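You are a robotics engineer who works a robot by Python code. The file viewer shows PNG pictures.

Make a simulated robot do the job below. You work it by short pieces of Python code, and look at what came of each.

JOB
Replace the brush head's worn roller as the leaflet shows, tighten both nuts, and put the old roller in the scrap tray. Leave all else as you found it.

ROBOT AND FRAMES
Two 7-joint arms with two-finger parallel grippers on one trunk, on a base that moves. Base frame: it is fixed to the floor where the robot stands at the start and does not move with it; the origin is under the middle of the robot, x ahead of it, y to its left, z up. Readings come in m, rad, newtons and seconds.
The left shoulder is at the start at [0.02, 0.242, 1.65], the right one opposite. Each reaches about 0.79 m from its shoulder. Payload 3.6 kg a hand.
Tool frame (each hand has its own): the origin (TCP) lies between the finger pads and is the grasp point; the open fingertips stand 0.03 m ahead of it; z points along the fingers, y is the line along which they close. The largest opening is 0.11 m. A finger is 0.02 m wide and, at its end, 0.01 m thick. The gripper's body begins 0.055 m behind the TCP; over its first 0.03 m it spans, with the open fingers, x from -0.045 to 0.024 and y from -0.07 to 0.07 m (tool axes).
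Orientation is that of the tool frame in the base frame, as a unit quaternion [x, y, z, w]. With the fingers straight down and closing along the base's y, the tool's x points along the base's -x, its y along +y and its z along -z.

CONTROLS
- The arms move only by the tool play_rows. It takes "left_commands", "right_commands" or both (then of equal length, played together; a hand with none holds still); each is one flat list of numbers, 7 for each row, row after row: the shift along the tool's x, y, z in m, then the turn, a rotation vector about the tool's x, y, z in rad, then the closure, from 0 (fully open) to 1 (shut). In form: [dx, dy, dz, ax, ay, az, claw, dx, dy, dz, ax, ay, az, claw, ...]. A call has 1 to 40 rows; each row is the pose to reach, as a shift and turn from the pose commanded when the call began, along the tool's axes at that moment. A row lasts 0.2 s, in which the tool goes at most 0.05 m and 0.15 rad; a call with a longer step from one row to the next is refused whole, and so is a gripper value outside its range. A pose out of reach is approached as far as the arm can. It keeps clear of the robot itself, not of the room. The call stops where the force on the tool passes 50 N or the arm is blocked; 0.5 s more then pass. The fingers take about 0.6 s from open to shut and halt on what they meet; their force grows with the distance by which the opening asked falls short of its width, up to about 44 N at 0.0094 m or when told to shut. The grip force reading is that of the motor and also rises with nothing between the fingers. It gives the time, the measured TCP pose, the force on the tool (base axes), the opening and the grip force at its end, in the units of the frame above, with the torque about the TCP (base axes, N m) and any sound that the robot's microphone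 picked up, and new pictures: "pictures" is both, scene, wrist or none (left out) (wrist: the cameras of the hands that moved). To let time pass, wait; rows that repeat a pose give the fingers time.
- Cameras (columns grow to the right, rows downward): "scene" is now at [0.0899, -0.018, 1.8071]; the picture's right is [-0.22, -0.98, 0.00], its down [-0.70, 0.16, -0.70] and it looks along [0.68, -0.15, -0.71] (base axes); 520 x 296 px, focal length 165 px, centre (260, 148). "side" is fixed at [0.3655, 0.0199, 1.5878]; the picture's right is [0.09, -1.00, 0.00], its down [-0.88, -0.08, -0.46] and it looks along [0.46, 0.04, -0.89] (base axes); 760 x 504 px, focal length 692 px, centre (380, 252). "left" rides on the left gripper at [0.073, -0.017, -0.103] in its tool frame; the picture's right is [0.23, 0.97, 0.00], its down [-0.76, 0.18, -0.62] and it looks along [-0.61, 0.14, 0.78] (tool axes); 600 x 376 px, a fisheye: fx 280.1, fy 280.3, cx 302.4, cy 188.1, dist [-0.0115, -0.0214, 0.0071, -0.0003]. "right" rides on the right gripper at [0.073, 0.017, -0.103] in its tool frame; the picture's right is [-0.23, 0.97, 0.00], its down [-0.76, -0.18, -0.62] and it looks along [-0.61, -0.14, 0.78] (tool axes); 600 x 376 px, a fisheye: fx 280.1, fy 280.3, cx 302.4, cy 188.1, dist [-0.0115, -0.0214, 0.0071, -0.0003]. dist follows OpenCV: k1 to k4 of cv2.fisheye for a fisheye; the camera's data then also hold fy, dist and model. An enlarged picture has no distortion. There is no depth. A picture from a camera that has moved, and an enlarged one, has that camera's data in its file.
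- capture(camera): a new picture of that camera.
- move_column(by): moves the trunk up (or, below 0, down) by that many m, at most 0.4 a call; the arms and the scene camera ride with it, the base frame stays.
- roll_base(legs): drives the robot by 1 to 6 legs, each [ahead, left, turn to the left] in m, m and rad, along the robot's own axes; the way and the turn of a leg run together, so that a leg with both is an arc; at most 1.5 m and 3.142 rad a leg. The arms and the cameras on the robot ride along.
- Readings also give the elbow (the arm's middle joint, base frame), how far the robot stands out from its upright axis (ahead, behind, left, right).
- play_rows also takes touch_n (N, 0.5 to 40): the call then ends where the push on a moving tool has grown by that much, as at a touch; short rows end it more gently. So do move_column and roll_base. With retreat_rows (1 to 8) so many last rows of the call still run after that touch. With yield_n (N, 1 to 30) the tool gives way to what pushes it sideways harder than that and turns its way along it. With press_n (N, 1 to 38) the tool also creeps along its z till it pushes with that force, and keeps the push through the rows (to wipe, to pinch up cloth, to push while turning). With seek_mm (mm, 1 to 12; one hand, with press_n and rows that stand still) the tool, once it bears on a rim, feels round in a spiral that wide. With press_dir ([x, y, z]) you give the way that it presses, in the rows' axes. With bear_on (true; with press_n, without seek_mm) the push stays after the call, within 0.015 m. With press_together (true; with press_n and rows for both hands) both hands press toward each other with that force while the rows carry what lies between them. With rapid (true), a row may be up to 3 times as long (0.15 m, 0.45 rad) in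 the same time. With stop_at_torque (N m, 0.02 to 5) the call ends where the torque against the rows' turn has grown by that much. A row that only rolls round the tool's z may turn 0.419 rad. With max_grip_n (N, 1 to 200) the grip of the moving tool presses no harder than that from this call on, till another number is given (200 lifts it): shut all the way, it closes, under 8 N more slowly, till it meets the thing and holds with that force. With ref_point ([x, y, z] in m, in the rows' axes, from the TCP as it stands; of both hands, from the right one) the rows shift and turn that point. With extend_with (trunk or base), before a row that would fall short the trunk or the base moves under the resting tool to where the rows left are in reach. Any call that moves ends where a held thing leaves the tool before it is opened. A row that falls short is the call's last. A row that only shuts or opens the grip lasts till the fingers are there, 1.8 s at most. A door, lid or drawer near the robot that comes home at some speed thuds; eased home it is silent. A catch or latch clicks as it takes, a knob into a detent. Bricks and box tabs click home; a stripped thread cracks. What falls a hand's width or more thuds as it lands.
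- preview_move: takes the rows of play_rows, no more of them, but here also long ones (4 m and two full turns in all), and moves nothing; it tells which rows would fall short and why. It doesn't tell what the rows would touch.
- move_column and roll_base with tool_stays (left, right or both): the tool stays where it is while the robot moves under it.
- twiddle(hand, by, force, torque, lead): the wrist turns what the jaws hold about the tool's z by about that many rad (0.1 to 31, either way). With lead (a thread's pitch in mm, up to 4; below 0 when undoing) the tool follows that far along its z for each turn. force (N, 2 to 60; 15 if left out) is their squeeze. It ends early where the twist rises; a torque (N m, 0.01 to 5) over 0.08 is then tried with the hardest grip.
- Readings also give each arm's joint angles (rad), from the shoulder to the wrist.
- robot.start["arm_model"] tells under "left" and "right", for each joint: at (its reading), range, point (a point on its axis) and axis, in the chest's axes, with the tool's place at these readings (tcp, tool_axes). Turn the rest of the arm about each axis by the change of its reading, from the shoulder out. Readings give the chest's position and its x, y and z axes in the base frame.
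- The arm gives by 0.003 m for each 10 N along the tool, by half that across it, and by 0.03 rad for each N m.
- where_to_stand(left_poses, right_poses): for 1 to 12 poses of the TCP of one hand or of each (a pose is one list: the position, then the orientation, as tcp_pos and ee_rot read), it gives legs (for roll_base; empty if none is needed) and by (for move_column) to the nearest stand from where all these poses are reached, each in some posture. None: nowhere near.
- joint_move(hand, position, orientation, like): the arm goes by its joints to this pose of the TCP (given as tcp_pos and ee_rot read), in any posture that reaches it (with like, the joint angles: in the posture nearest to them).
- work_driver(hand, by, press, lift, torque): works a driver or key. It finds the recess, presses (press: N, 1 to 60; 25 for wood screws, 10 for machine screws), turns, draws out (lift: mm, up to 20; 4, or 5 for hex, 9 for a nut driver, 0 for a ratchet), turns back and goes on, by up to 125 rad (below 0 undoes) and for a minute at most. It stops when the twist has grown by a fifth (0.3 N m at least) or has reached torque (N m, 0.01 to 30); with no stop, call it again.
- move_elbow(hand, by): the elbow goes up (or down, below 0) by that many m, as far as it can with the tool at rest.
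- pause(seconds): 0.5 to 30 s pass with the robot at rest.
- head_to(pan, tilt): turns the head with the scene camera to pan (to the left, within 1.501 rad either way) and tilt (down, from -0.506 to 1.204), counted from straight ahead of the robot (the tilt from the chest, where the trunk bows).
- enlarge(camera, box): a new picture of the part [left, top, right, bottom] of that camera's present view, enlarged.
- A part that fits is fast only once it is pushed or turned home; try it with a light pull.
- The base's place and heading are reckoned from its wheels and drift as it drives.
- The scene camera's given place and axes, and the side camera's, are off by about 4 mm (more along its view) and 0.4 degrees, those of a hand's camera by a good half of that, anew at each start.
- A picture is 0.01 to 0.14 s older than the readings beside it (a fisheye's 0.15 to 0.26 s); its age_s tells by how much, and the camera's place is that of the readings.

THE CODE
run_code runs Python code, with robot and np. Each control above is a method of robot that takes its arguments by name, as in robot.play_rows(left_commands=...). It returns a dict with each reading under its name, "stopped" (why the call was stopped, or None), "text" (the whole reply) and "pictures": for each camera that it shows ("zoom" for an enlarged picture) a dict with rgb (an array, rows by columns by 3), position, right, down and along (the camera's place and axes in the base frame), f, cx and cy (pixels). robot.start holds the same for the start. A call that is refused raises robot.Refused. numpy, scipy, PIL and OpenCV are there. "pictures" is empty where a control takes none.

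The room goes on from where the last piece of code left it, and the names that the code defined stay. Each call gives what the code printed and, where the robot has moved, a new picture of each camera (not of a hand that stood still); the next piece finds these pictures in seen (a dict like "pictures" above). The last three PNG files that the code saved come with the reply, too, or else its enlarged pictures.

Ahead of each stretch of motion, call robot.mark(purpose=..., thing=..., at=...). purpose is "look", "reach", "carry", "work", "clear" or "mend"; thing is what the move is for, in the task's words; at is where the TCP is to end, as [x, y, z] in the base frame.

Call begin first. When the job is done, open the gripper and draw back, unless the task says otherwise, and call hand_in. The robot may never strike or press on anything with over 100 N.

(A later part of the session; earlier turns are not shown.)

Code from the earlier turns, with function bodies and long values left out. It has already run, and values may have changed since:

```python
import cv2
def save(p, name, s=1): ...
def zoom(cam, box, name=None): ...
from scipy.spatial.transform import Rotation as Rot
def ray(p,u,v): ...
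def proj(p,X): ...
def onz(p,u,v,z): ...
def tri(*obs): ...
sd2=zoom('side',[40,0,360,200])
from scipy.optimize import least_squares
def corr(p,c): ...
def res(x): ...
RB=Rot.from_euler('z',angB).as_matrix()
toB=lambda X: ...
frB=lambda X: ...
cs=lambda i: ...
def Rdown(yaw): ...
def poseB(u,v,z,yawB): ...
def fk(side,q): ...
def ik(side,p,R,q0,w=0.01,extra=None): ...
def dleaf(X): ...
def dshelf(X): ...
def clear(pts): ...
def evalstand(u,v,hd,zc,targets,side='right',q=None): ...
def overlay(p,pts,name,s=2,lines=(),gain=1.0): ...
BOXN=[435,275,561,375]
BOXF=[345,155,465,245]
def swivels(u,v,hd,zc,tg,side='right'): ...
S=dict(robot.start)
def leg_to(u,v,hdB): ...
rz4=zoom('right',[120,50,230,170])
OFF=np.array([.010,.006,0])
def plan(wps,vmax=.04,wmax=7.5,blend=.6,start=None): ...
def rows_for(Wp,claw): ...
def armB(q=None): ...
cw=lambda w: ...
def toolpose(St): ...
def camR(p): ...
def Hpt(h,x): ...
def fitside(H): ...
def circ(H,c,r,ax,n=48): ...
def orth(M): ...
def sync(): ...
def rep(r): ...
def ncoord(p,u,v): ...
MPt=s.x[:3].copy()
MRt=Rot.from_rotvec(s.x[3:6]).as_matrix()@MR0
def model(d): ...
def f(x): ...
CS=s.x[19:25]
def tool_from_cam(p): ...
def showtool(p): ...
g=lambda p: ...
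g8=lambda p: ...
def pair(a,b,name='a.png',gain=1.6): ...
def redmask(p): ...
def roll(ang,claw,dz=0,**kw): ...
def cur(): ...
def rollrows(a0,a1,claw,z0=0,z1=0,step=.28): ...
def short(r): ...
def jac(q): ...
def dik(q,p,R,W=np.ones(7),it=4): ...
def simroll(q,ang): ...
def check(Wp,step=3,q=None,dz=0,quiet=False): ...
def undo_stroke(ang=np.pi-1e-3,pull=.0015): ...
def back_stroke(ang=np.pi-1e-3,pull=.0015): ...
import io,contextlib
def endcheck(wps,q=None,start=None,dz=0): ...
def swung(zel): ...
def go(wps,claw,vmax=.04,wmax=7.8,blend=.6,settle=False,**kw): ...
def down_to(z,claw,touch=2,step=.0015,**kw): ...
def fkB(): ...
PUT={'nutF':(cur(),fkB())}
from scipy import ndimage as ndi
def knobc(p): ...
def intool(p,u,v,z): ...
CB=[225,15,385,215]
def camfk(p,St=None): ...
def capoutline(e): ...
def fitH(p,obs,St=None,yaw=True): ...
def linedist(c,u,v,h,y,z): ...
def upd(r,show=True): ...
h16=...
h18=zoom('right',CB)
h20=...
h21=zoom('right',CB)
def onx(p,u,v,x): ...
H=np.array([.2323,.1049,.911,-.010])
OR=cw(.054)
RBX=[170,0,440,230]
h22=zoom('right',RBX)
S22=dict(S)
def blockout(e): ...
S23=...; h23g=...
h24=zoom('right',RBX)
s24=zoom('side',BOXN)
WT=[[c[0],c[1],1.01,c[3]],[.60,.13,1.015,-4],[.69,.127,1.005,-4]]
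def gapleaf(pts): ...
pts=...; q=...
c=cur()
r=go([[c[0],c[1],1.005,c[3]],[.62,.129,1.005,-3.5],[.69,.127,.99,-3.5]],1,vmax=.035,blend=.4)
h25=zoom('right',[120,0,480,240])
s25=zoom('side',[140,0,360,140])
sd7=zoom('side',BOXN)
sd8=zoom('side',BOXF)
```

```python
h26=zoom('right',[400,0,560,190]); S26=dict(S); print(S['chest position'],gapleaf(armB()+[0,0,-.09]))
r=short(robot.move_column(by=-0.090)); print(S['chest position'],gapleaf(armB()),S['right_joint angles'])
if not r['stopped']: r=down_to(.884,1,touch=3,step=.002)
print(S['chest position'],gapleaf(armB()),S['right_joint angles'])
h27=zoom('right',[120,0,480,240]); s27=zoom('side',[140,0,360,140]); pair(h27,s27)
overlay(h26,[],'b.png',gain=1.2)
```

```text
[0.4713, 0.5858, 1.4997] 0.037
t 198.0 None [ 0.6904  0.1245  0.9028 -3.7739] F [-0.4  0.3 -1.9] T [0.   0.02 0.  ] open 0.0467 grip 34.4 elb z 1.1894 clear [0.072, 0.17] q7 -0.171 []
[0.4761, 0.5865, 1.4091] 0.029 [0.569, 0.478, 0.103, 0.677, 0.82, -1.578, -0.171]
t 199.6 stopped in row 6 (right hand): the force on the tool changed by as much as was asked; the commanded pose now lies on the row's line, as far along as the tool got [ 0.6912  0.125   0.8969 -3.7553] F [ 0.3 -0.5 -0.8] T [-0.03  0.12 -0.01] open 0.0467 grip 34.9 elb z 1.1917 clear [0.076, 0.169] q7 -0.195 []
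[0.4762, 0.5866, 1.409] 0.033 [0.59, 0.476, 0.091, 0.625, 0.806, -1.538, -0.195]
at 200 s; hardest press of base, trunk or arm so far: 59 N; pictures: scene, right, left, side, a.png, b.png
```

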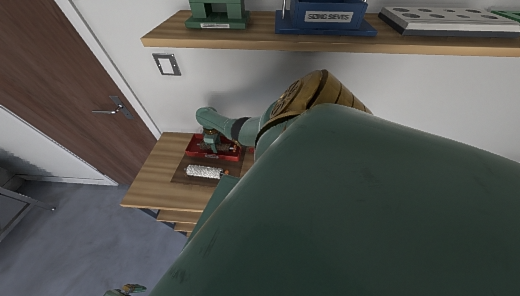

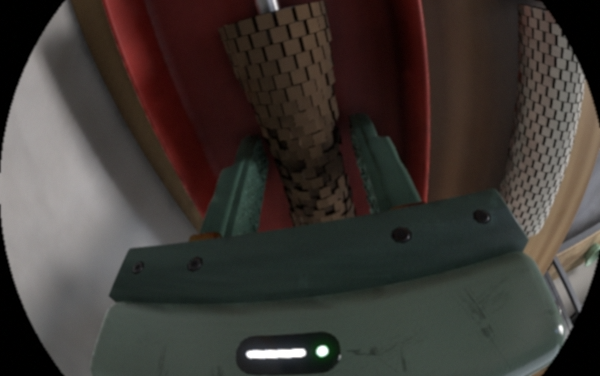

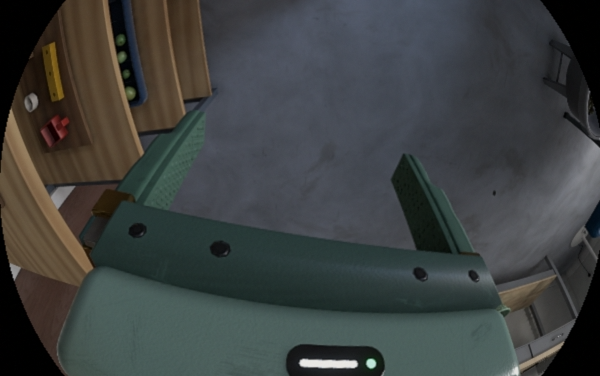

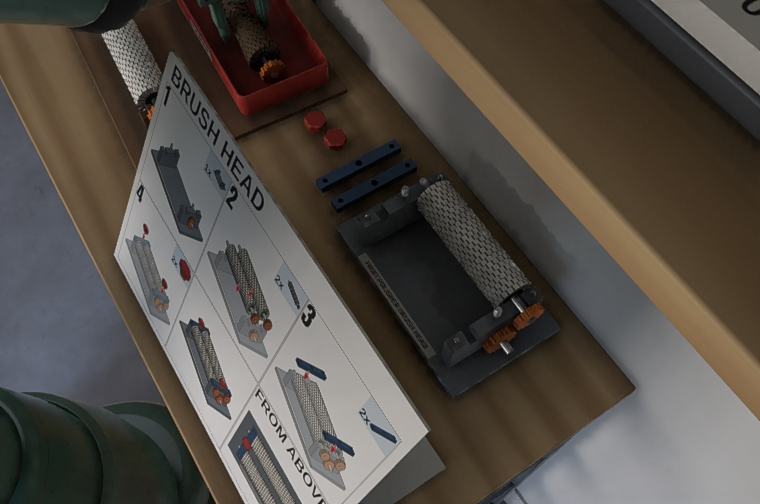

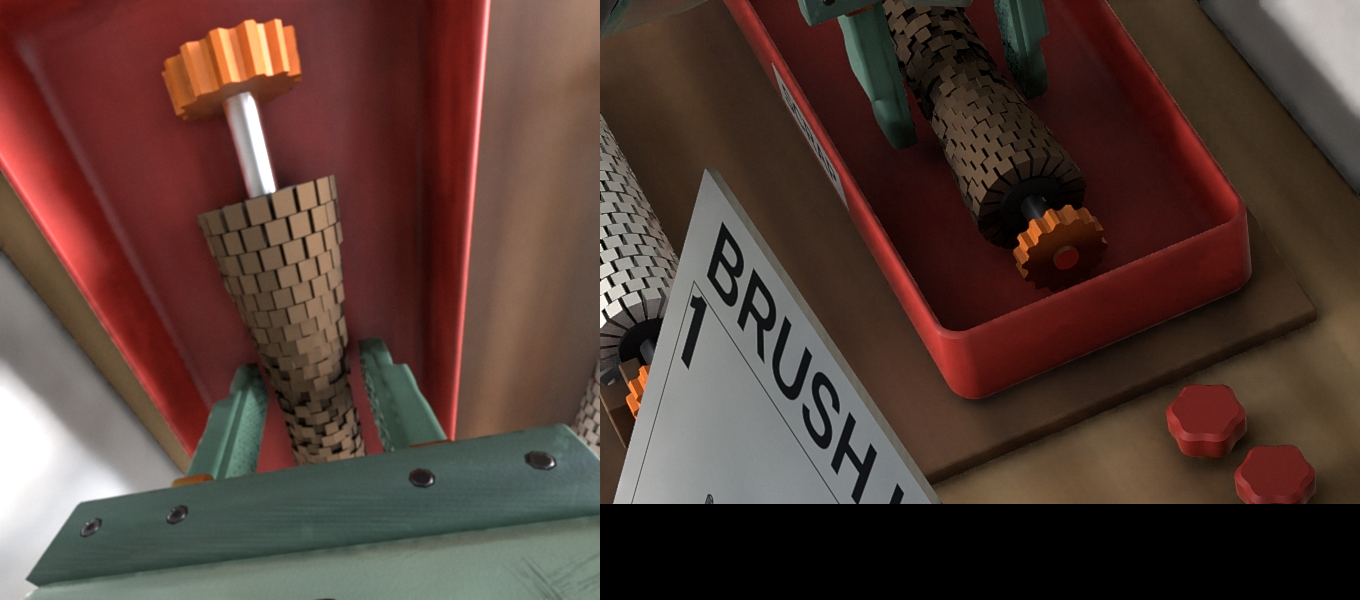

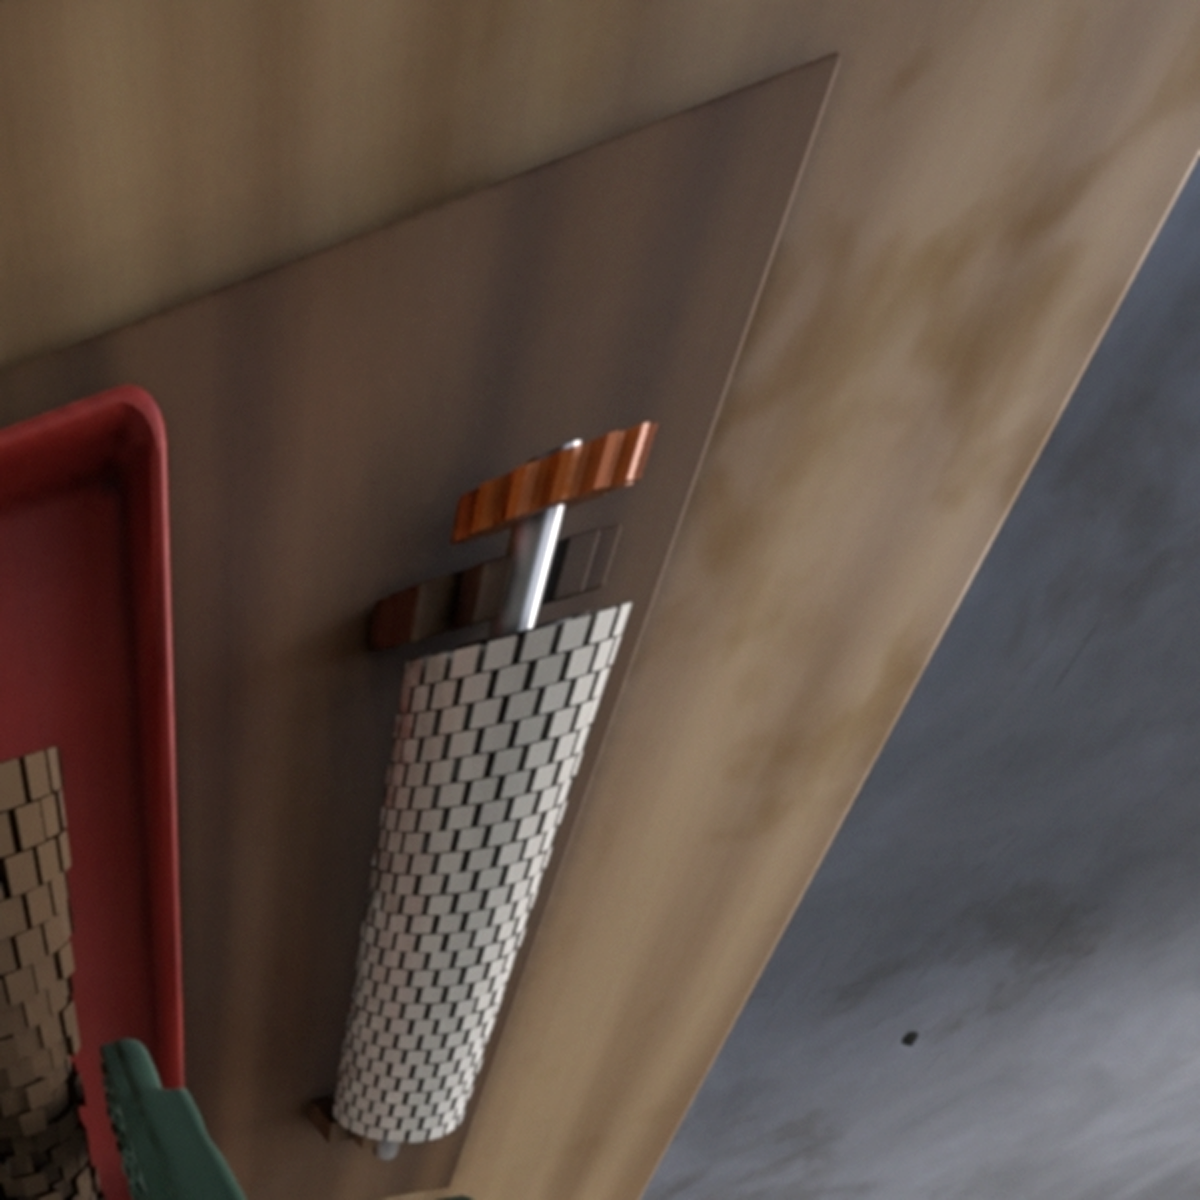

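```python
robot.mark(purpose='clear',thing='worn roller',at=frB([.691,.125,.987]).tolist())
r=short(robot.play_rows(right_commands=[0,0,0,0,0,0,cw(.062)]))
r=short(robot.move_column(by=0.090)); print(S['chest position'])
sil=[(camfk(h26,S26),[(406,663),(633,603)],[(333,1110),(465,1120)]),(rz4,[(306,466),(562,322)],[(858,1105),(1098,1045)]),(corr(sd2,CS),[],[(276,130),(462,495),(430,72),(585,355)])]
def fitcyl(sil,x0,R=.023):
    def f(x):
        a=frB(x[:3]); e=RB@[np.cos(x[3]),np.sin(x[3]),0]; r=[]
        for c,ends,others in sil:
            for k,(u,v) in enumerate(ends+others):
                o,d=ray(c,u/2,v/2); n=np.cross(d,e); r.append(abs((o-a)@n)/np.linalg.norm(n)-R)
                if k<len(ends): t=np.linalg.lstsq(np.stack([e,-d],1),o-a,rcond=None)[0][0]; r.append(t)
        return np.array(r)*1000
    s=least_squares(f,x0); print(s.x,np.degrees(s.x[3]),np.round(s.fun,1)); return s.x
NR=fitcyl(sil,[.63,.28,.88,-.05])
# where the worn roller's body end lay in the hand
x=fitcyl([(camfk(h22,S22),[(310,311),(648,211)],[(378,470),(668,455)])],[.155,.1375,.8955,-.01])
def rollend(c,pts,z):
    X=np.array([toB(onz(c,u/2,v/2,z)) for u,v in pts]); return X.mean(0),X
print(rollend(camfk(h22,S22),[(310,311),(648,211)],.8955),PUT['roll0'])
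```

```text
t 200.2 None [ 0.6918  0.125   0.8965 -3.689 ] F [-0.   0.1 -0.7] T [-0.01 -0.02 -0.01] open 0.0618 grip 0.1 elb z 1.1923 clear [0.077, 0.169] q7 -0.199 []
t 201.9 None [ 0.6903  0.1261  0.9872 -3.7596] F [-0.7  0.1 -0.3] T [ 0.01 -0.01  0.  ] open 0.0618 grip 0.1 elb z 1.292 clear [0.154, 0.109] q7 -0.244 []
[0.4698, 0.585, 1.5004]
[ 0.6357  0.2838  0.8778 -0.0592] -3.39451516563394 [ 0.8  3.2  0.6  3.2  1.1  1.8  0.2 -3.4  2.1 -3.   0.1  0.5  0.4 -0.2
  0.9  1.5]
[ 0.1559  0.1375  0.8885 -0.0179] -1.023118409679017 [ 1.   0.2  1.  -0.2 -1.1 -1.1]
(array([0.1559, 0.1379, 0.8955]), array([[0.1557, 0.1145, 0.8955],
       [0.156 , 0.1612, 0.8955]])) [ 0.2246  0.1377  0.916  -0.5064]
at 202 s; hardest press of base, trunk or arm so far: 59 N; pictures: scene, right, left, side
```

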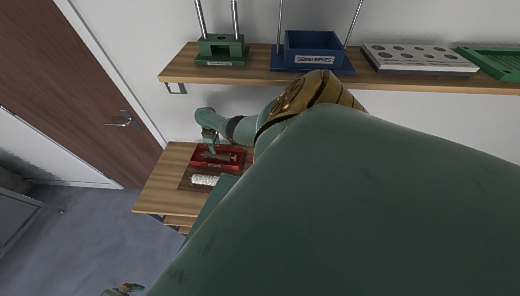

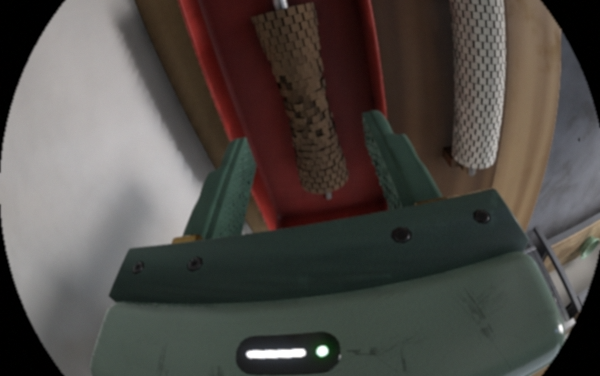

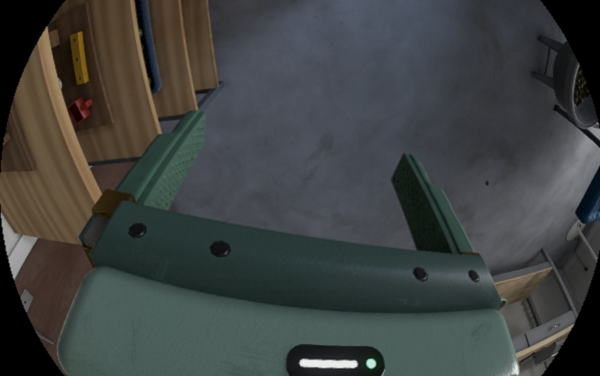

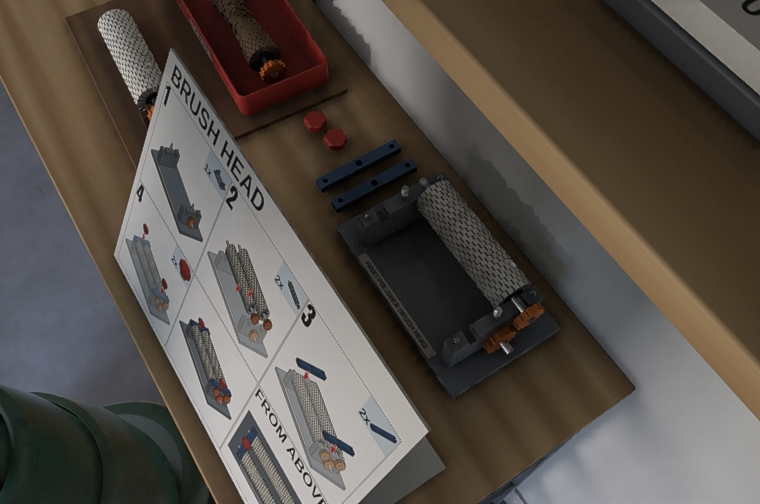

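```python
robot.mark(purpose='reach',thing='new roller',at=frB([.706,.280,.898]).tolist())
r=go([[.704,.265,.98,-3.5],[.706,.280,.928,-3.5]],cw(.062),vmax=.035,settle=True)
WB=[120,0,480,240]
h28=zoom('right',WB); S28=dict(S)
def cylH(x): return np.array([*x[:3],x[3]])
overlay(camfk(h28),[],'a.png',gain=1.1,lines=[circ(NR,(0,0,0),.023,0),circ(NR,(.155,0,0),.023,0)])
endcheck([[.706,.280,.898,-3.5]])
```

```text
t 204.0 None [ 0.7052  0.2799  0.9275 -3.2613] F [0.2 0.2 0.3] T [-0.02 -0.01  0.03] open 0.0618 grip 0.1 elb z 1.2228 clear [0.128, 0.193] q7 0.065 []
[ 0.706  0.28   0.898 -3.5  ] [ 0.41  0.21  0.03  0.72  0.58 -1.36 -0.01] [0.483 0.396 1.232] [0.13, 0.187] 0.582 min clear [0.128 0.187] max reach 0.582
at 204 s; hardest press of base, trunk or arm so far: 59 N; pictures: scene, right, side, a.png
```

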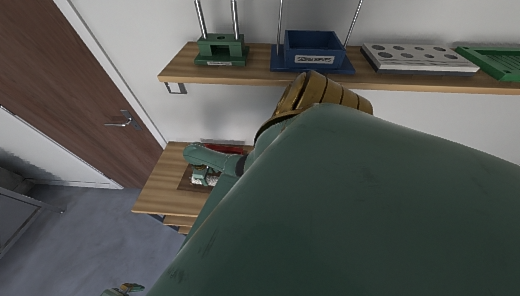

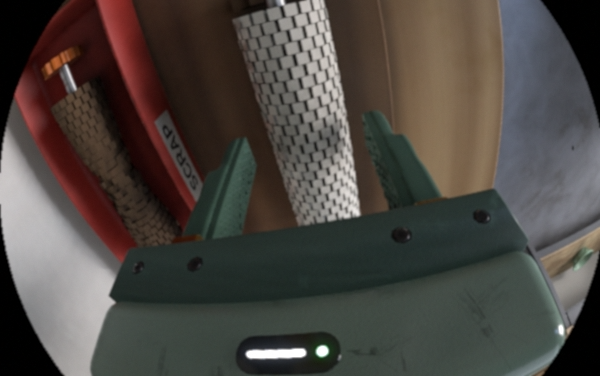

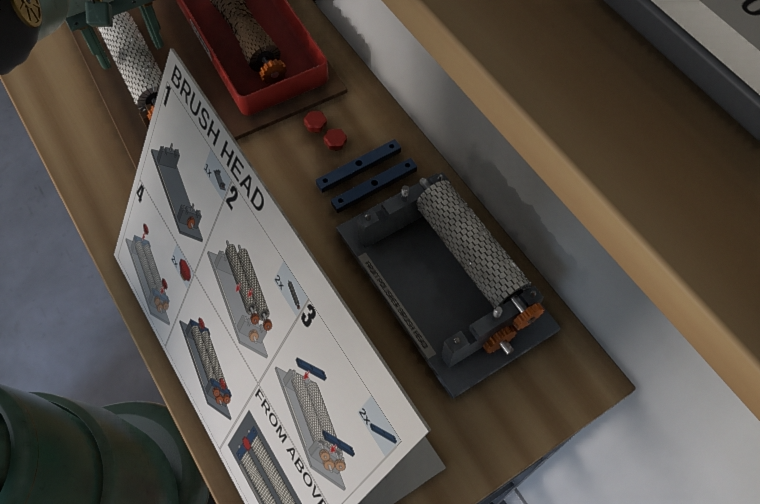

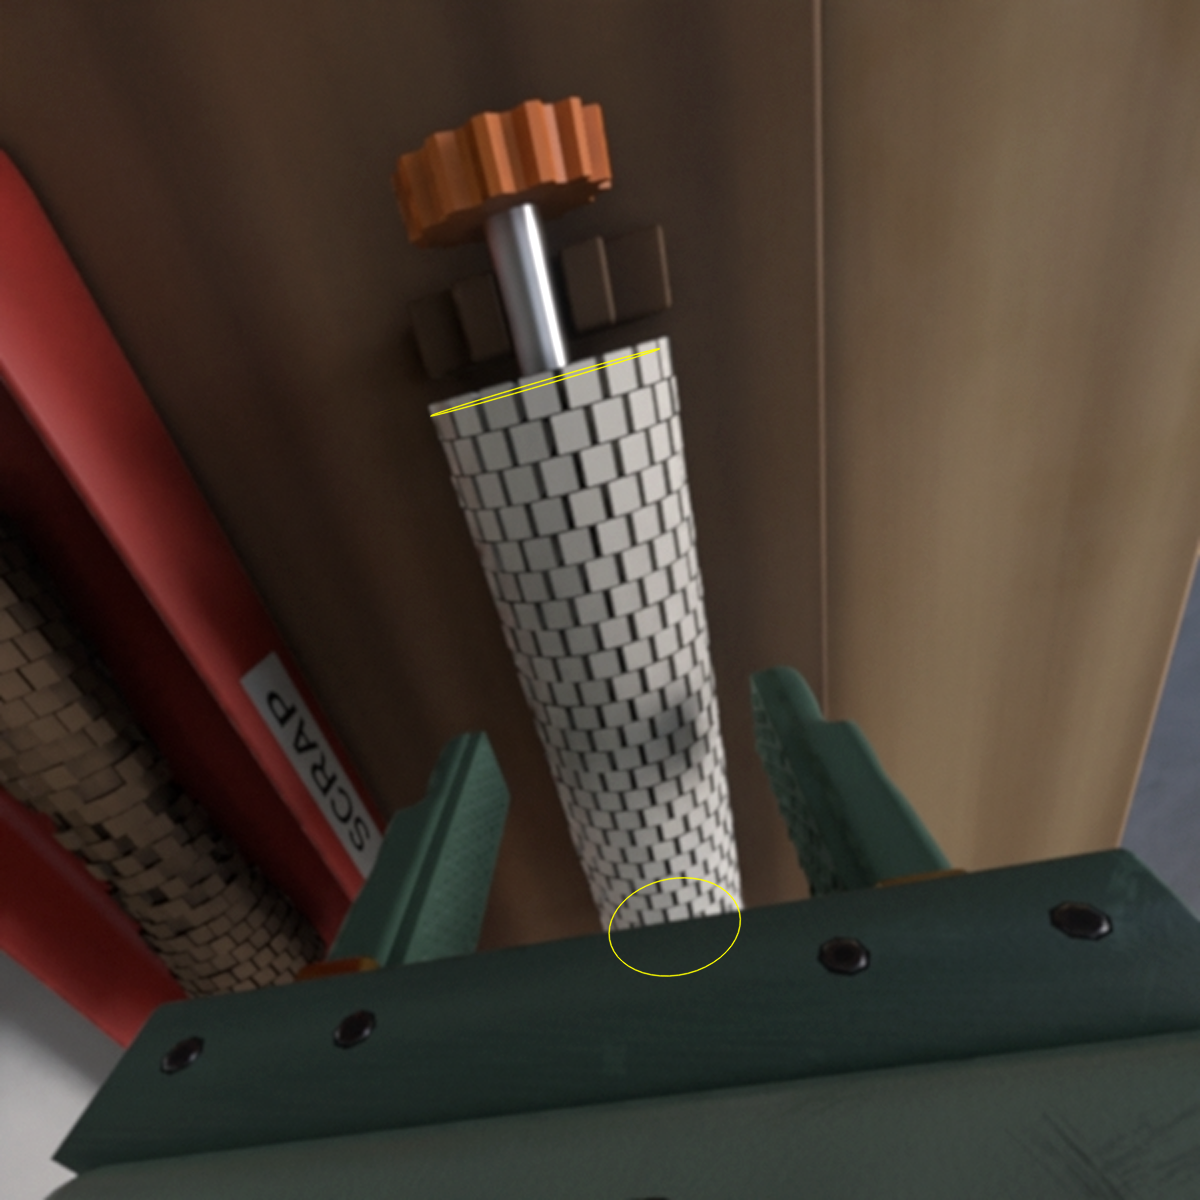

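```python
sil=[(camfk(h28,S28),[(429,406),(667,337)],[(605,930),(744,908),(516,665),(706,625)])]*2+[(camfk(h26,S26),[],[(406,663),(633,603),(333,1110),(465,1120)])]
NR=fitcyl(sil,NR,R=.024); yw=np.degrees(NR[3])
tg=[NR[0]+.0687*np.cos(NR[3]),NR[1]+.0687*np.sin(NR[3]),NR[2]+.0205,yw]; print(tg)
assert abs(tg[2]-.898)<.004
r=go([tg],cw(.058),vmax=.015)
r=short(robot.play_rows(right_commands=[0,0,0,0,0,0,1],max_grip_n=35))
robot.mark(purpose='carry',thing='new roller',at=frB([.2246,.1377,.916]).tolist())
c=cur(); r=go([[c[0],c[1],c[2]+.02,c[3]]],1,vmax=.005,touch_n=10)
h29=zoom('right',WB); S29=dict(S)
save(np.hstack([h25['rgb'],h29['rgb']]),'a.png')
c=cur(); WT=[[c[0],c[1],.975,c[3]],[.66,.15,1.0,-2],[.56,.1377,1.0,-.5],[.2246,.1377,1.0,-.5],[.2246,.1377,.95,-.5]]; q=endcheck(WT)
```

```text
[ 0.6343  0.2847  0.8769 -0.0597] -3.422258855208166 [-0.3 -0.1 -0.1  0.1  0.2  0.  -0.1 -0.  -0.3 -0.1 -0.1  0.1  0.2  0.
 -0.1 -0.   0.1 -0.5  0.2  0.8]
[np.float64(0.702860547926127), np.float64(0.2805525954661029), np.float64(0.8974013794040018), np.float64(-3.422258855208166)]
t 205.5 None [ 0.7038  0.2796  0.8985 -3.3082] F [-0.3  0.4  0.4] T [ 0.01 -0.02  0.  ] open 0.0579 grip 0.0 elb z 1.2279 clear [0.128, 0.187] q7 -0.017 []
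t 206.3 None [ 0.7036  0.2801  0.8986 -3.6789] F [1.  0.1 0.7] T [ 0.03  0.05 -0.01] open 0.0469 grip 34.8 elb z 1.2279 clear [0.128, 0.187] q7 -0.01 []
t 208.0 None [ 0.7034  0.2802  0.9181 -3.7607] F [ 0.1  0.6 -3.1] T [0.   0.   0.01] open 0.047 grip 34.9 elb z 1.2211 clear [0.127, 0.192] q7 0.051 []
[ 0.225  0.138  0.95  -0.5  ] [-0.58  0.38  0.94  1.22  1.16 -1.45 -0.92] [0.185 0.399 1.258] [0.08, 0.182] 0.526 min clear [0.08  0.151] max reach 0.558
at 208 s; hardest press of base, trunk or arm so far: 59 N; pictures: scene, right, side, a.png
```

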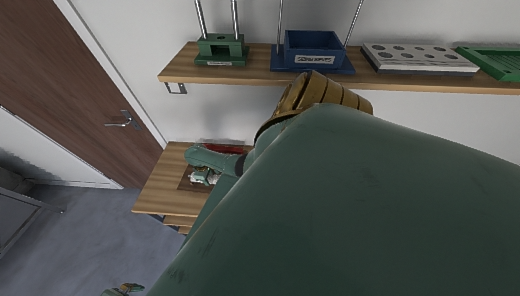

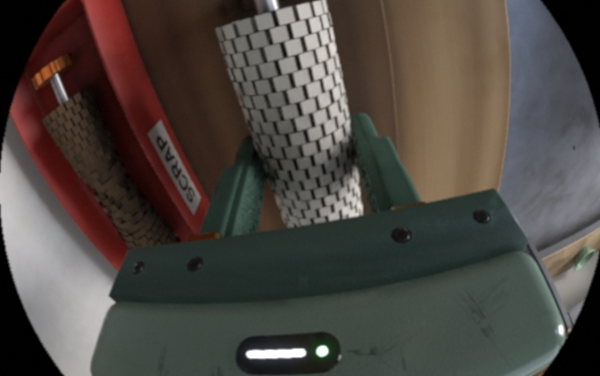

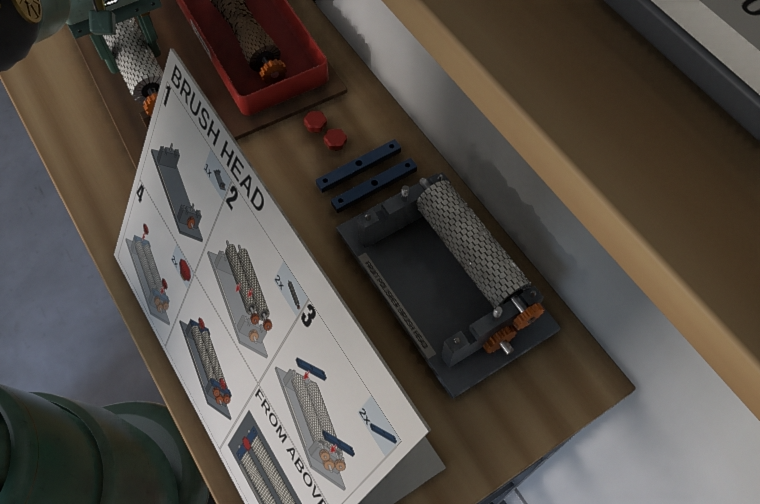

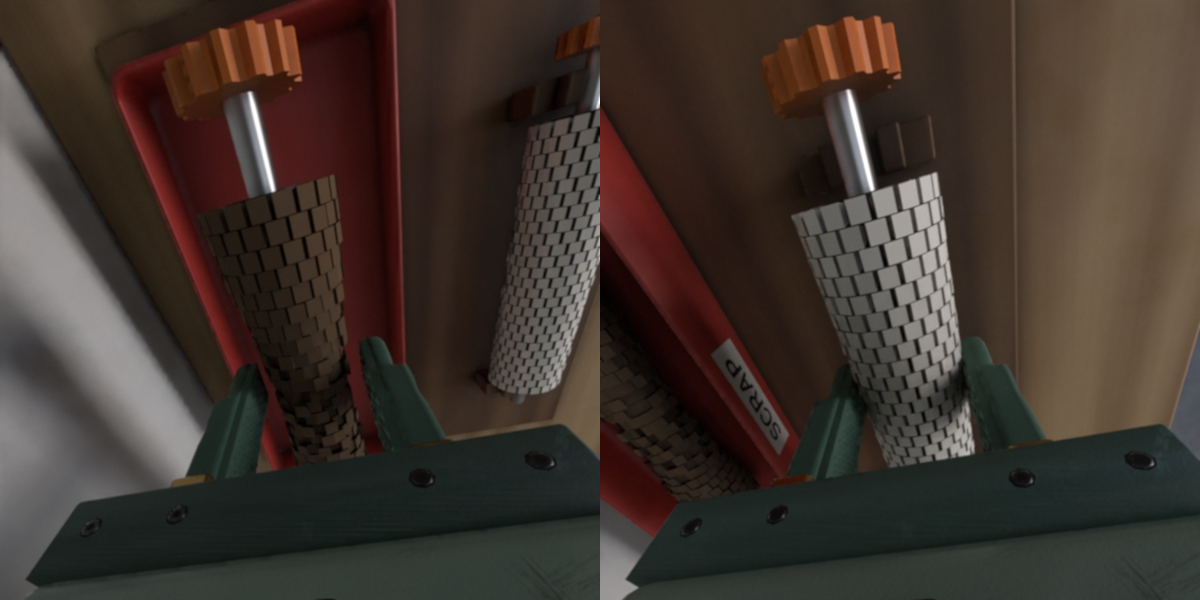

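```python
WT[-1]=[.2252,.1377,.949,-.5]; WT[-2]=[.2252,.1377,.99,-.5]
r=go(WT,1,vmax=.035,blend=.5,settle=True)
GB=[150,0,400,80]
h30=zoom('right',RBX); h30g=zoom('right',GB); S30=dict(S); s30=zoom('side',BOXN); print(S['chest position'],RB.T@Rot.from_quat(S['right_ee_rot']).apply([0,0,1]),RB.T@Rot.from_quat(S23['right_ee_rot']).apply([0,0,1]))
pins=[Hpt(H,(-.088,y,z)) for y,z in ((.05,-.002),(-.05,-.002),(0,.012))]
overlay(camfk(h30g),pins,'a.png',gain=1.5,lines=[blockout('N')])
overlay(camfk(h23g,S23),pins,'b.png',s=1,gain=1.5,lines=[blockout('N')])
```

```text
t 212.8 None [ 0.2245  0.1336  0.9482 -0.558 ] F [ 0.9  0.5 -2.2] T [-0.01 -0.01  0.01] open 0.047 grip 34.8 elb z 1.2597 clear [0.081, 0.178] q7 -0.927 []
[0.4697, 0.5832, 1.5008] [ 0.0032  0.0003 -1.    ] [-0.0045  0.0025 -1.    ]
at 213 s; hardest press of base, trunk or arm so far: 59 N; pictures: scene, right, side, a.png, b.png
```

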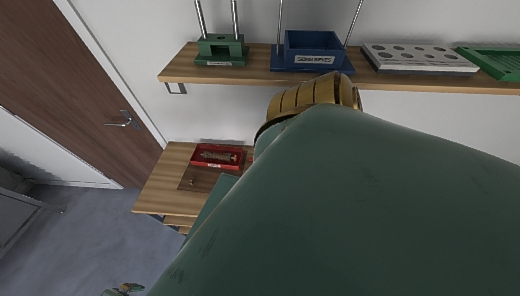

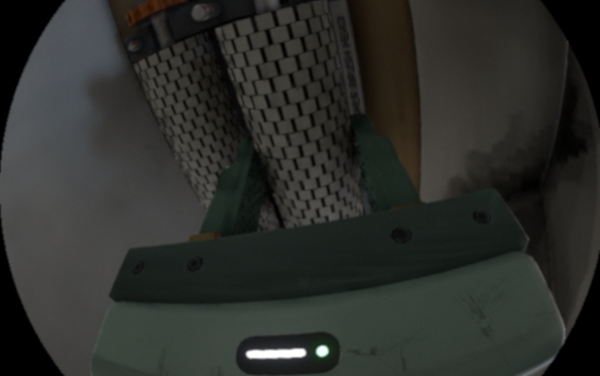

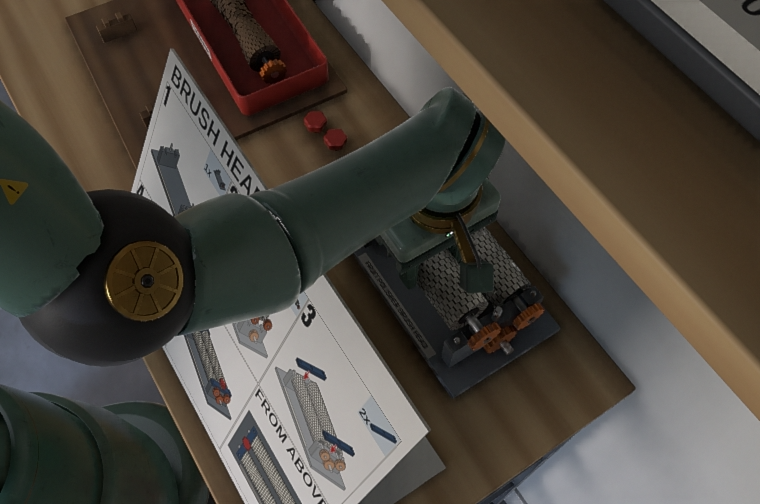

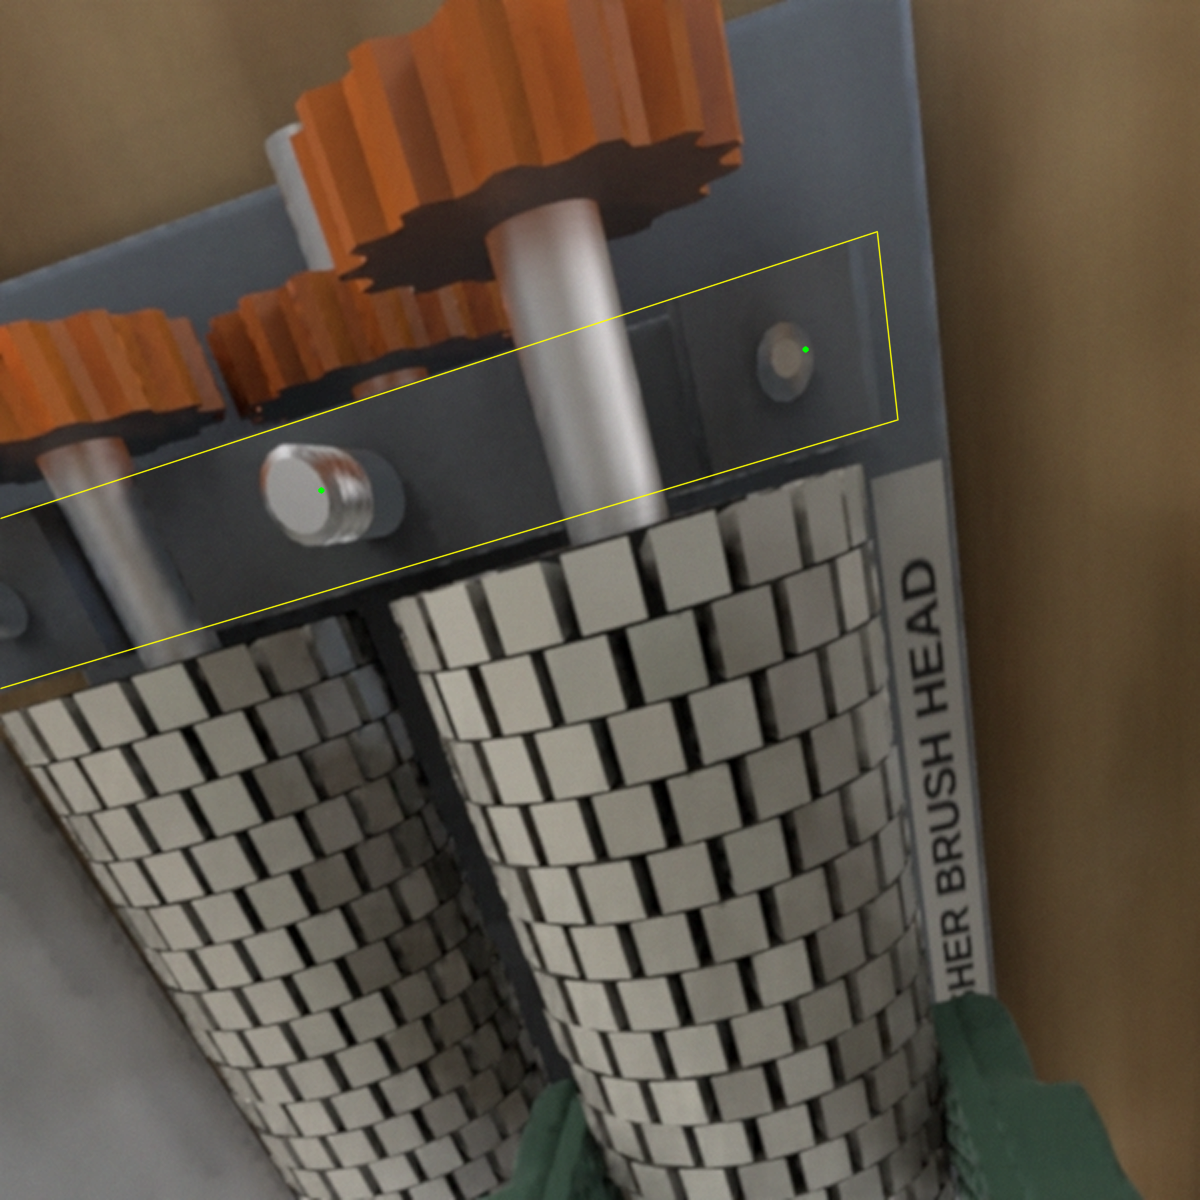

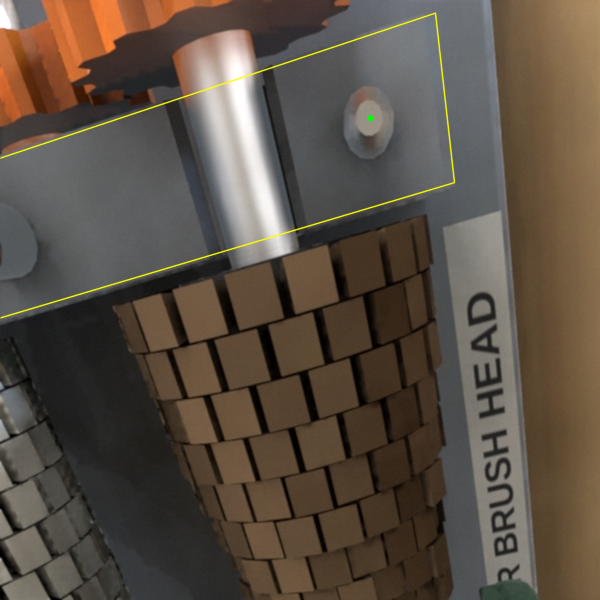

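```python
c=camfk(h30g)
d1=toB(onz(c,787/2,358/2,.909))-toB(pins[0]); d2=toB(onz(c,299/2,496/2,.923))-toB(pins[2]); print(d1,d2)
e_new=(intool(h30g,388/2,602/2,.0215)+intool(h30g,863/2,464/2,.0215))/2; e_old=(intool(h23g,112,306,.0205)+intool(h23g,427,215,.0205))/2; print(e_new,e_old)
d=(d1+d2)/2; tg=PUT['roll0'].copy(); tg[0]+=d[0]+(e_new[0]-e_old[0]); tg[1]+=d[1]-(e_new[1]-e_old[1])/2; print(tg)
r=go([[tg[0],tg[1],.944,tg[3]],[tg[0],tg[1],.921,tg[3]]],1,vmax=.004,touch_n=5,blend=.3)
if not r['stopped']: r=down_to(.912,1,touch=5)
h31=zoom('right',[190,0,380,60]); s31=zoom('side',BOXN); pair(h31,s31)
```

```text
[ 0.0002 -0.002   0.    ] [-0.0001 -0.0024  0.    ]
[ 0.0699 -0.0005  0.0215] [ 0.0698 -0.0002  0.0205]
[ 0.2248  0.1356  0.916  -0.5064]
t 214.8 None [ 0.2248  0.1367  0.9211 -0.2769] F [ 0.7  1.6 -2.2] T [ 0.07  0.04 -0.2 ] open 0.047 grip 34.8 elb z 1.2547 clear [0.064, 0.175] q7 -1.009 []
t 216.5 stopped in row 6 (right hand): the force on the tool changed by as much as was asked; the commanded pose now lies on the row's line, as far along as the tool got [ 0.2237  0.1371  0.917  -0.3032] F [ 1.1  1.1 -1.2] T [ 0.05  0.02 -0.15] open 0.047 grip 34.6 elb z 1.2501 clear [0.062, 0.175] q7 -1.025 []
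at 216 s; hardest press of base, trunk or arm so far: 59 N; pictures: scene, right, side, a.png
```

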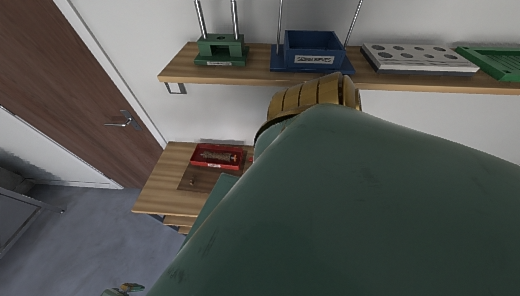

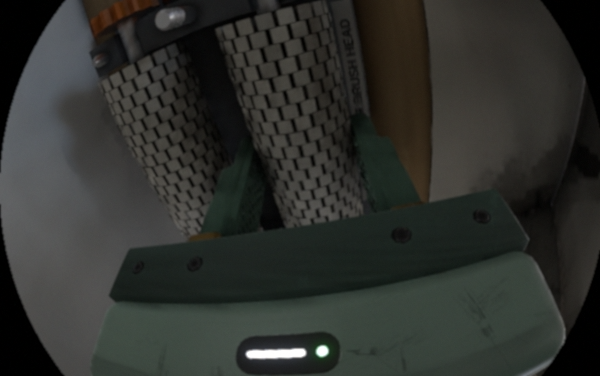

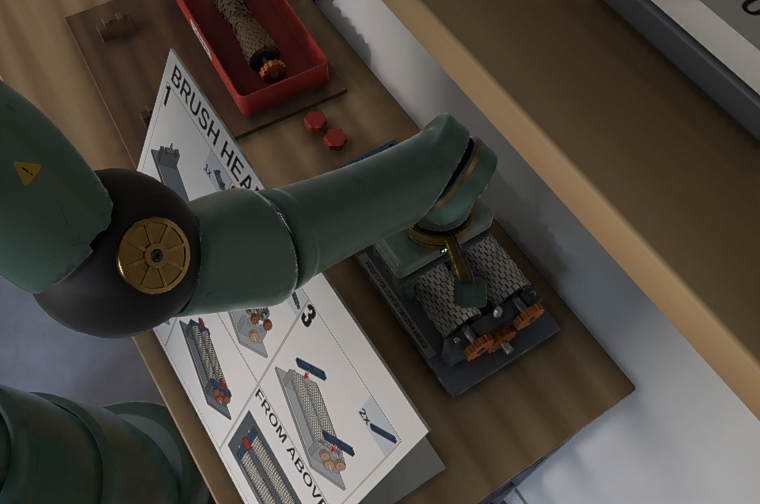

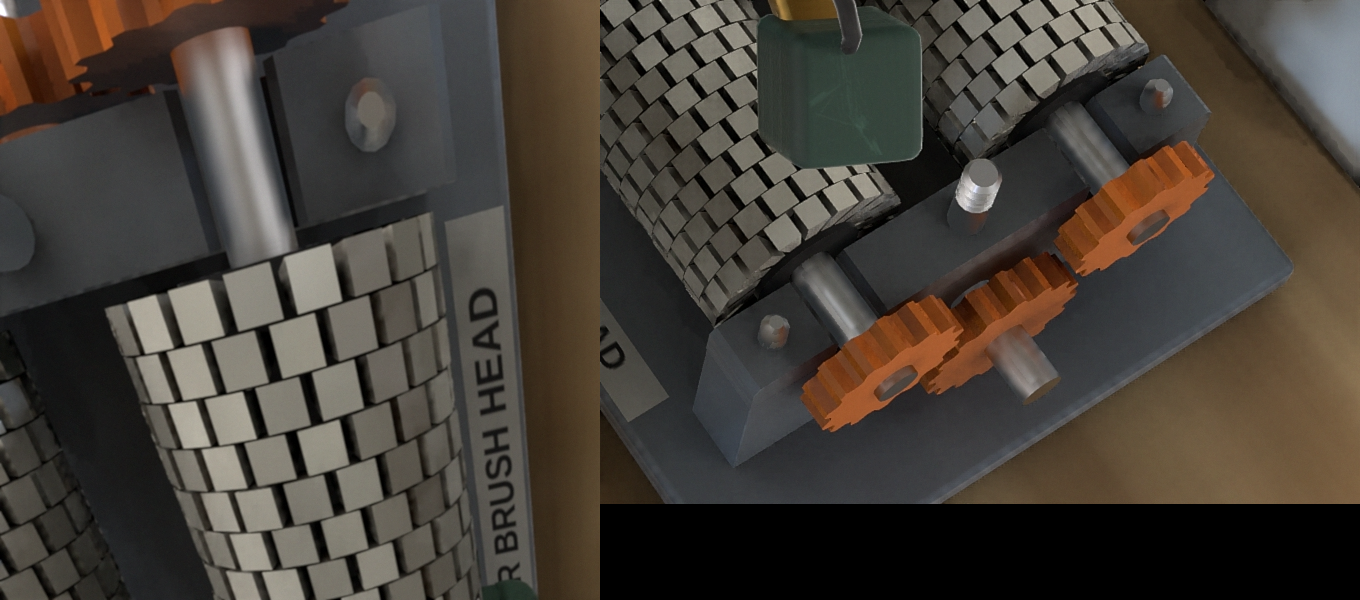

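```python
robot.mark(purpose='clear',thing='new roller',at=frB([.2245,.137,.97]).tolist())
r=short(robot.play_rows(right_commands=[0,0,0,0,0,0,cw(.053)]))
t=PUT['capN']; robot.mark(purpose='reach',thing='gear-side bearing cap',at=frB(t[:3]).tolist())
c=cur(); wps=[[c[0],c[1],.975,c[3]],[.26,.13,.995,-20],[.375,.105,.98,-85],[t[0],t[1]+.0005,.945,t[3]],[t[0],t[1]+.0005,.885,t[3]]]
n=len(plan(wps,blend=.3))+1; cl=np.interp(np.arange(n),[0,4,n-7,n],[cw(.053),cw(.053),cw(.024),cw(.024)])
r=go(wps,cl,settle=True,blend=.3)
h32=zoom('right',CB); S32=dict(S); s32=zoom('side',BOXF); pair(h32,s32)
def ortho(p,z,xr=(-.02,.075),yr=(-.02,.02),res=.0002):
    xs=np.arange(xr[1],xr[0],-res); ys=np.arange(yr[0],yr[1],res); X,Y=np.meshgrid(xs,ys,indexing='ij')
    C=(np.stack([X,Y,np.full_like(X,z)],-1)-MPt)@MRt
    return cv2.remap(p['rgb'],(p['cx']+p['f']*C[...,0]/C[...,2]-.5).astype(np.float32),(p['cy']+p['f']*C[...,1]/C[...,2]-.5).astype(np.float32),cv2.INTER_LINEAR),xs,ys
def cappose(p,z):
    im,xs,ys=ortho(p,z); a=im.astype(float); m=(a[...,2]>1.45*a[...,0]); m=ndi.binary_fill_holes(ndi.binary_closing(m,iterations=2)); l,n=ndi.label(m); m=l==np.bincount(l[l>0]).argmax()
    rows=[i for i,x in enumerate(xs) if .018<x<.055 and m[i].sum()>50]; yc=[(ys[m[i]].min()+ys[m[i]].max())/2 for i in rows]; k=np.polyfit(xs[rows],yc,1)
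    j=int(np.argmin(abs(ys-np.polyval(k,.058)))); xe=np.median([xs[m[:,jj]].max() for jj in range(j-20,j+20)]); w=np.median([m[i].sum()*.0002 for i in rows])
    return np.array([xe,np.polyval(k,.036),np.degrees(k[0]),w])
print([cappose(p,.0237) for p in (h16,h18,h20,h21)]); print(cappose(h32,.0237+cur()[2]-t[2]))
```

```text
t 217.0 None [ 0.2241  0.1367  0.9165 -0.2945] F [ 1.2 -0.1  0.8] T [-0.    0.03  0.  ] open 0.0528 grip 0.0 elb z 1.25 clear [0.062, 0.174] q7 -1.025 []
Traceback (most recent call last):
  File "code62", line 7, in <module>
    r=go(wps,cl,settle=True,blend=.3)
  File "code39", line 10, in go
    return short(robot.play_rows(right_commands=rows_for(Wp,claw),**kw))
                                                ~~~~~~~~^^^^^^^^^
  File "code19", line 24, in rows_for
    cl=np.broadcast_to(claw,(len(Wp),))
ValueError: operands could not be broadcast together with remapped shapes [original->remapped]: (19,)  and requested shape (18,)
at 217 s; hardest press of base, trunk or arm so far: 59 N; pictures: scene, right, side
```

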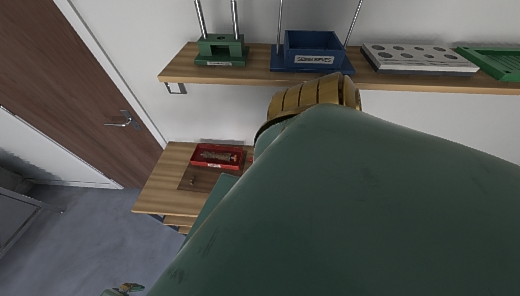

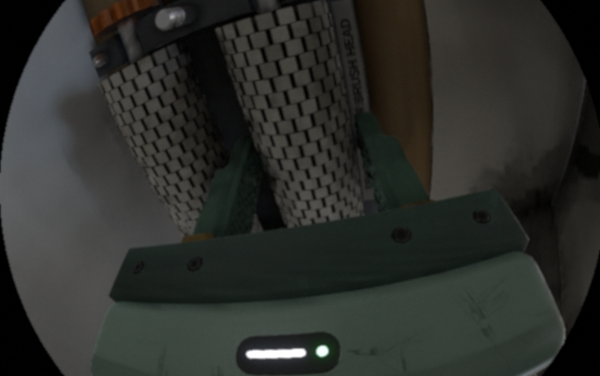

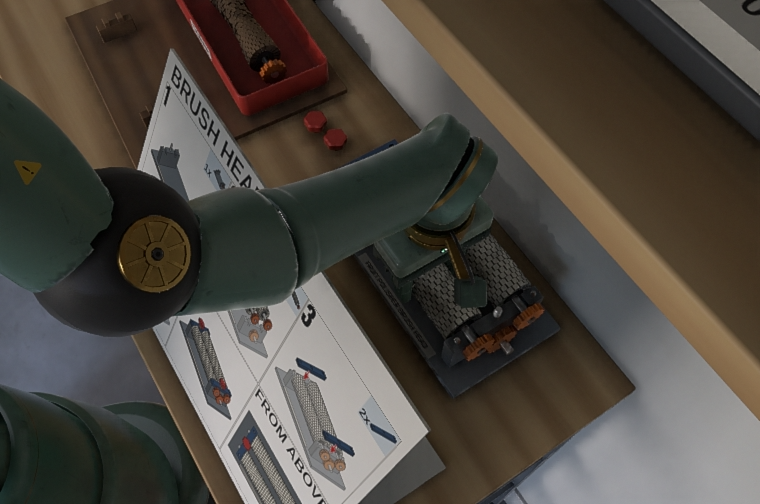

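```python
_rows_for=rows_for
def rows_for(Wp,claw):
    if callable(claw): claw=claw(Wp)
    return _rows_for(Wp,claw)
def ramp(c0,c1,zsafe=.965):
    def f(Wp):
        i=np.where(Wp[:,2]>zsafe)[0]; return np.interp(np.arange(len(Wp)),[i[0],max(i[-1]-1,i[0]+1)],[c0,c1])
    return f
def ortho(p,z,xr=(-.02,.075),yr=(-.02,.02),res=.0002):
    xs=np.arange(xr[1],xr[0],-res); ys=np.arange(yr[0],yr[1],res); X,Y=np.meshgrid(xs,ys,indexing='ij')
    C=(np.stack([X,Y,np.full_like(X,z)],-1)-MPt)@MRt
    return cv2.remap(p['rgb'],(p['cx']+p['f']*C[...,0]/C[...,2]-.5).astype(np.float32),(p['cy']+p['f']*C[...,1]/C[...,2]-.5).astype(np.float32),cv2.INTER_LINEAR),xs,ys
def cappose(p,z):
    im,xs,ys=ortho(p,z); a=im.astype(float); m=(a[...,2]>1.45*a[...,0]); m=ndi.binary_fill_holes(ndi.binary_closing(m,iterations=2)); l,n=ndi.label(m); m=l==np.bincount(l[l>0]).argmax()
    rows=[i for i,x in enumerate(xs) if .018<x<.055 and m[i].sum()>50]; yc=[(ys[m[i]].min()+ys[m[i]].max())/2 for i in rows]; k=np.polyfit(xs[rows],yc,1)
    j=int(np.argmin(abs(ys-np.polyval(k,.058)))); xe=np.median([xs[m[:,jj]].max() for jj in range(j-20,j+20)]); w=np.median([m[i].sum()*.0002 for i in rows])
    return np.array([xe,np.polyval(k,.036),np.degrees(k[0]),w])
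c=cur(); wps=[[c[0],c[1],.975,c[3]],[.26,.13,.995,-20],[.375,.104,.98,-85],[t[0],t[1]-.0005,.945,t[3]],[t[0],t[1]-.0005,.885,t[3]]]
q=endcheck(wps+[t]); g_=gapleaf(armB(q)); print('gap',g_)
if g_>.012:
    r=go(wps,ramp(cw(.053),cw(.024)),settle=True,blend=.3)
    h32=zoom('right',CB); S32=dict(S); s32=zoom('side',BOXF); pair(h32,s32)
    print([cappose(p,.0237) for p in (h16,h18,h20,h21)]); print(cappose(h32,.0237+cur()[2]-t[2]))
```

```text
[  0.386   0.103   0.873 -90.396] [ 0.02  0.49  0.79  0.63  0.71 -1.21  0.59] [0.338 0.331 1.235] [0.054, 0.145] 0.589 min clear [0.053 0.145] max reach 0.589 
gap 0.018
t 220.9 None [  0.3865   0.101    0.8857 -90.335 ] F [ 0.4 -0.4 -0.2] T [-0.01 -0.01  0.  ] open 0.0236 grip 0.0 elb z 1.2296 clear [0.054, 0.152] q7 0.648 []
[array([ 0.0594, -0.0003,  0.4173,  0.0164]), array([ 0.0594, -0.0001,  0.2057,  0.016 ]), array([ 0.0598, -0.0002, -0.19  ,  0.0158]), array([ 0.0598, -0.0002,  0.1273,  0.0158])]
[ 0.0594 -0.0014  0.1532  0.0158]
at 221 s; hardest press of base, trunk or arm so far: 59 N; pictures: scene, right, side, a.png
```

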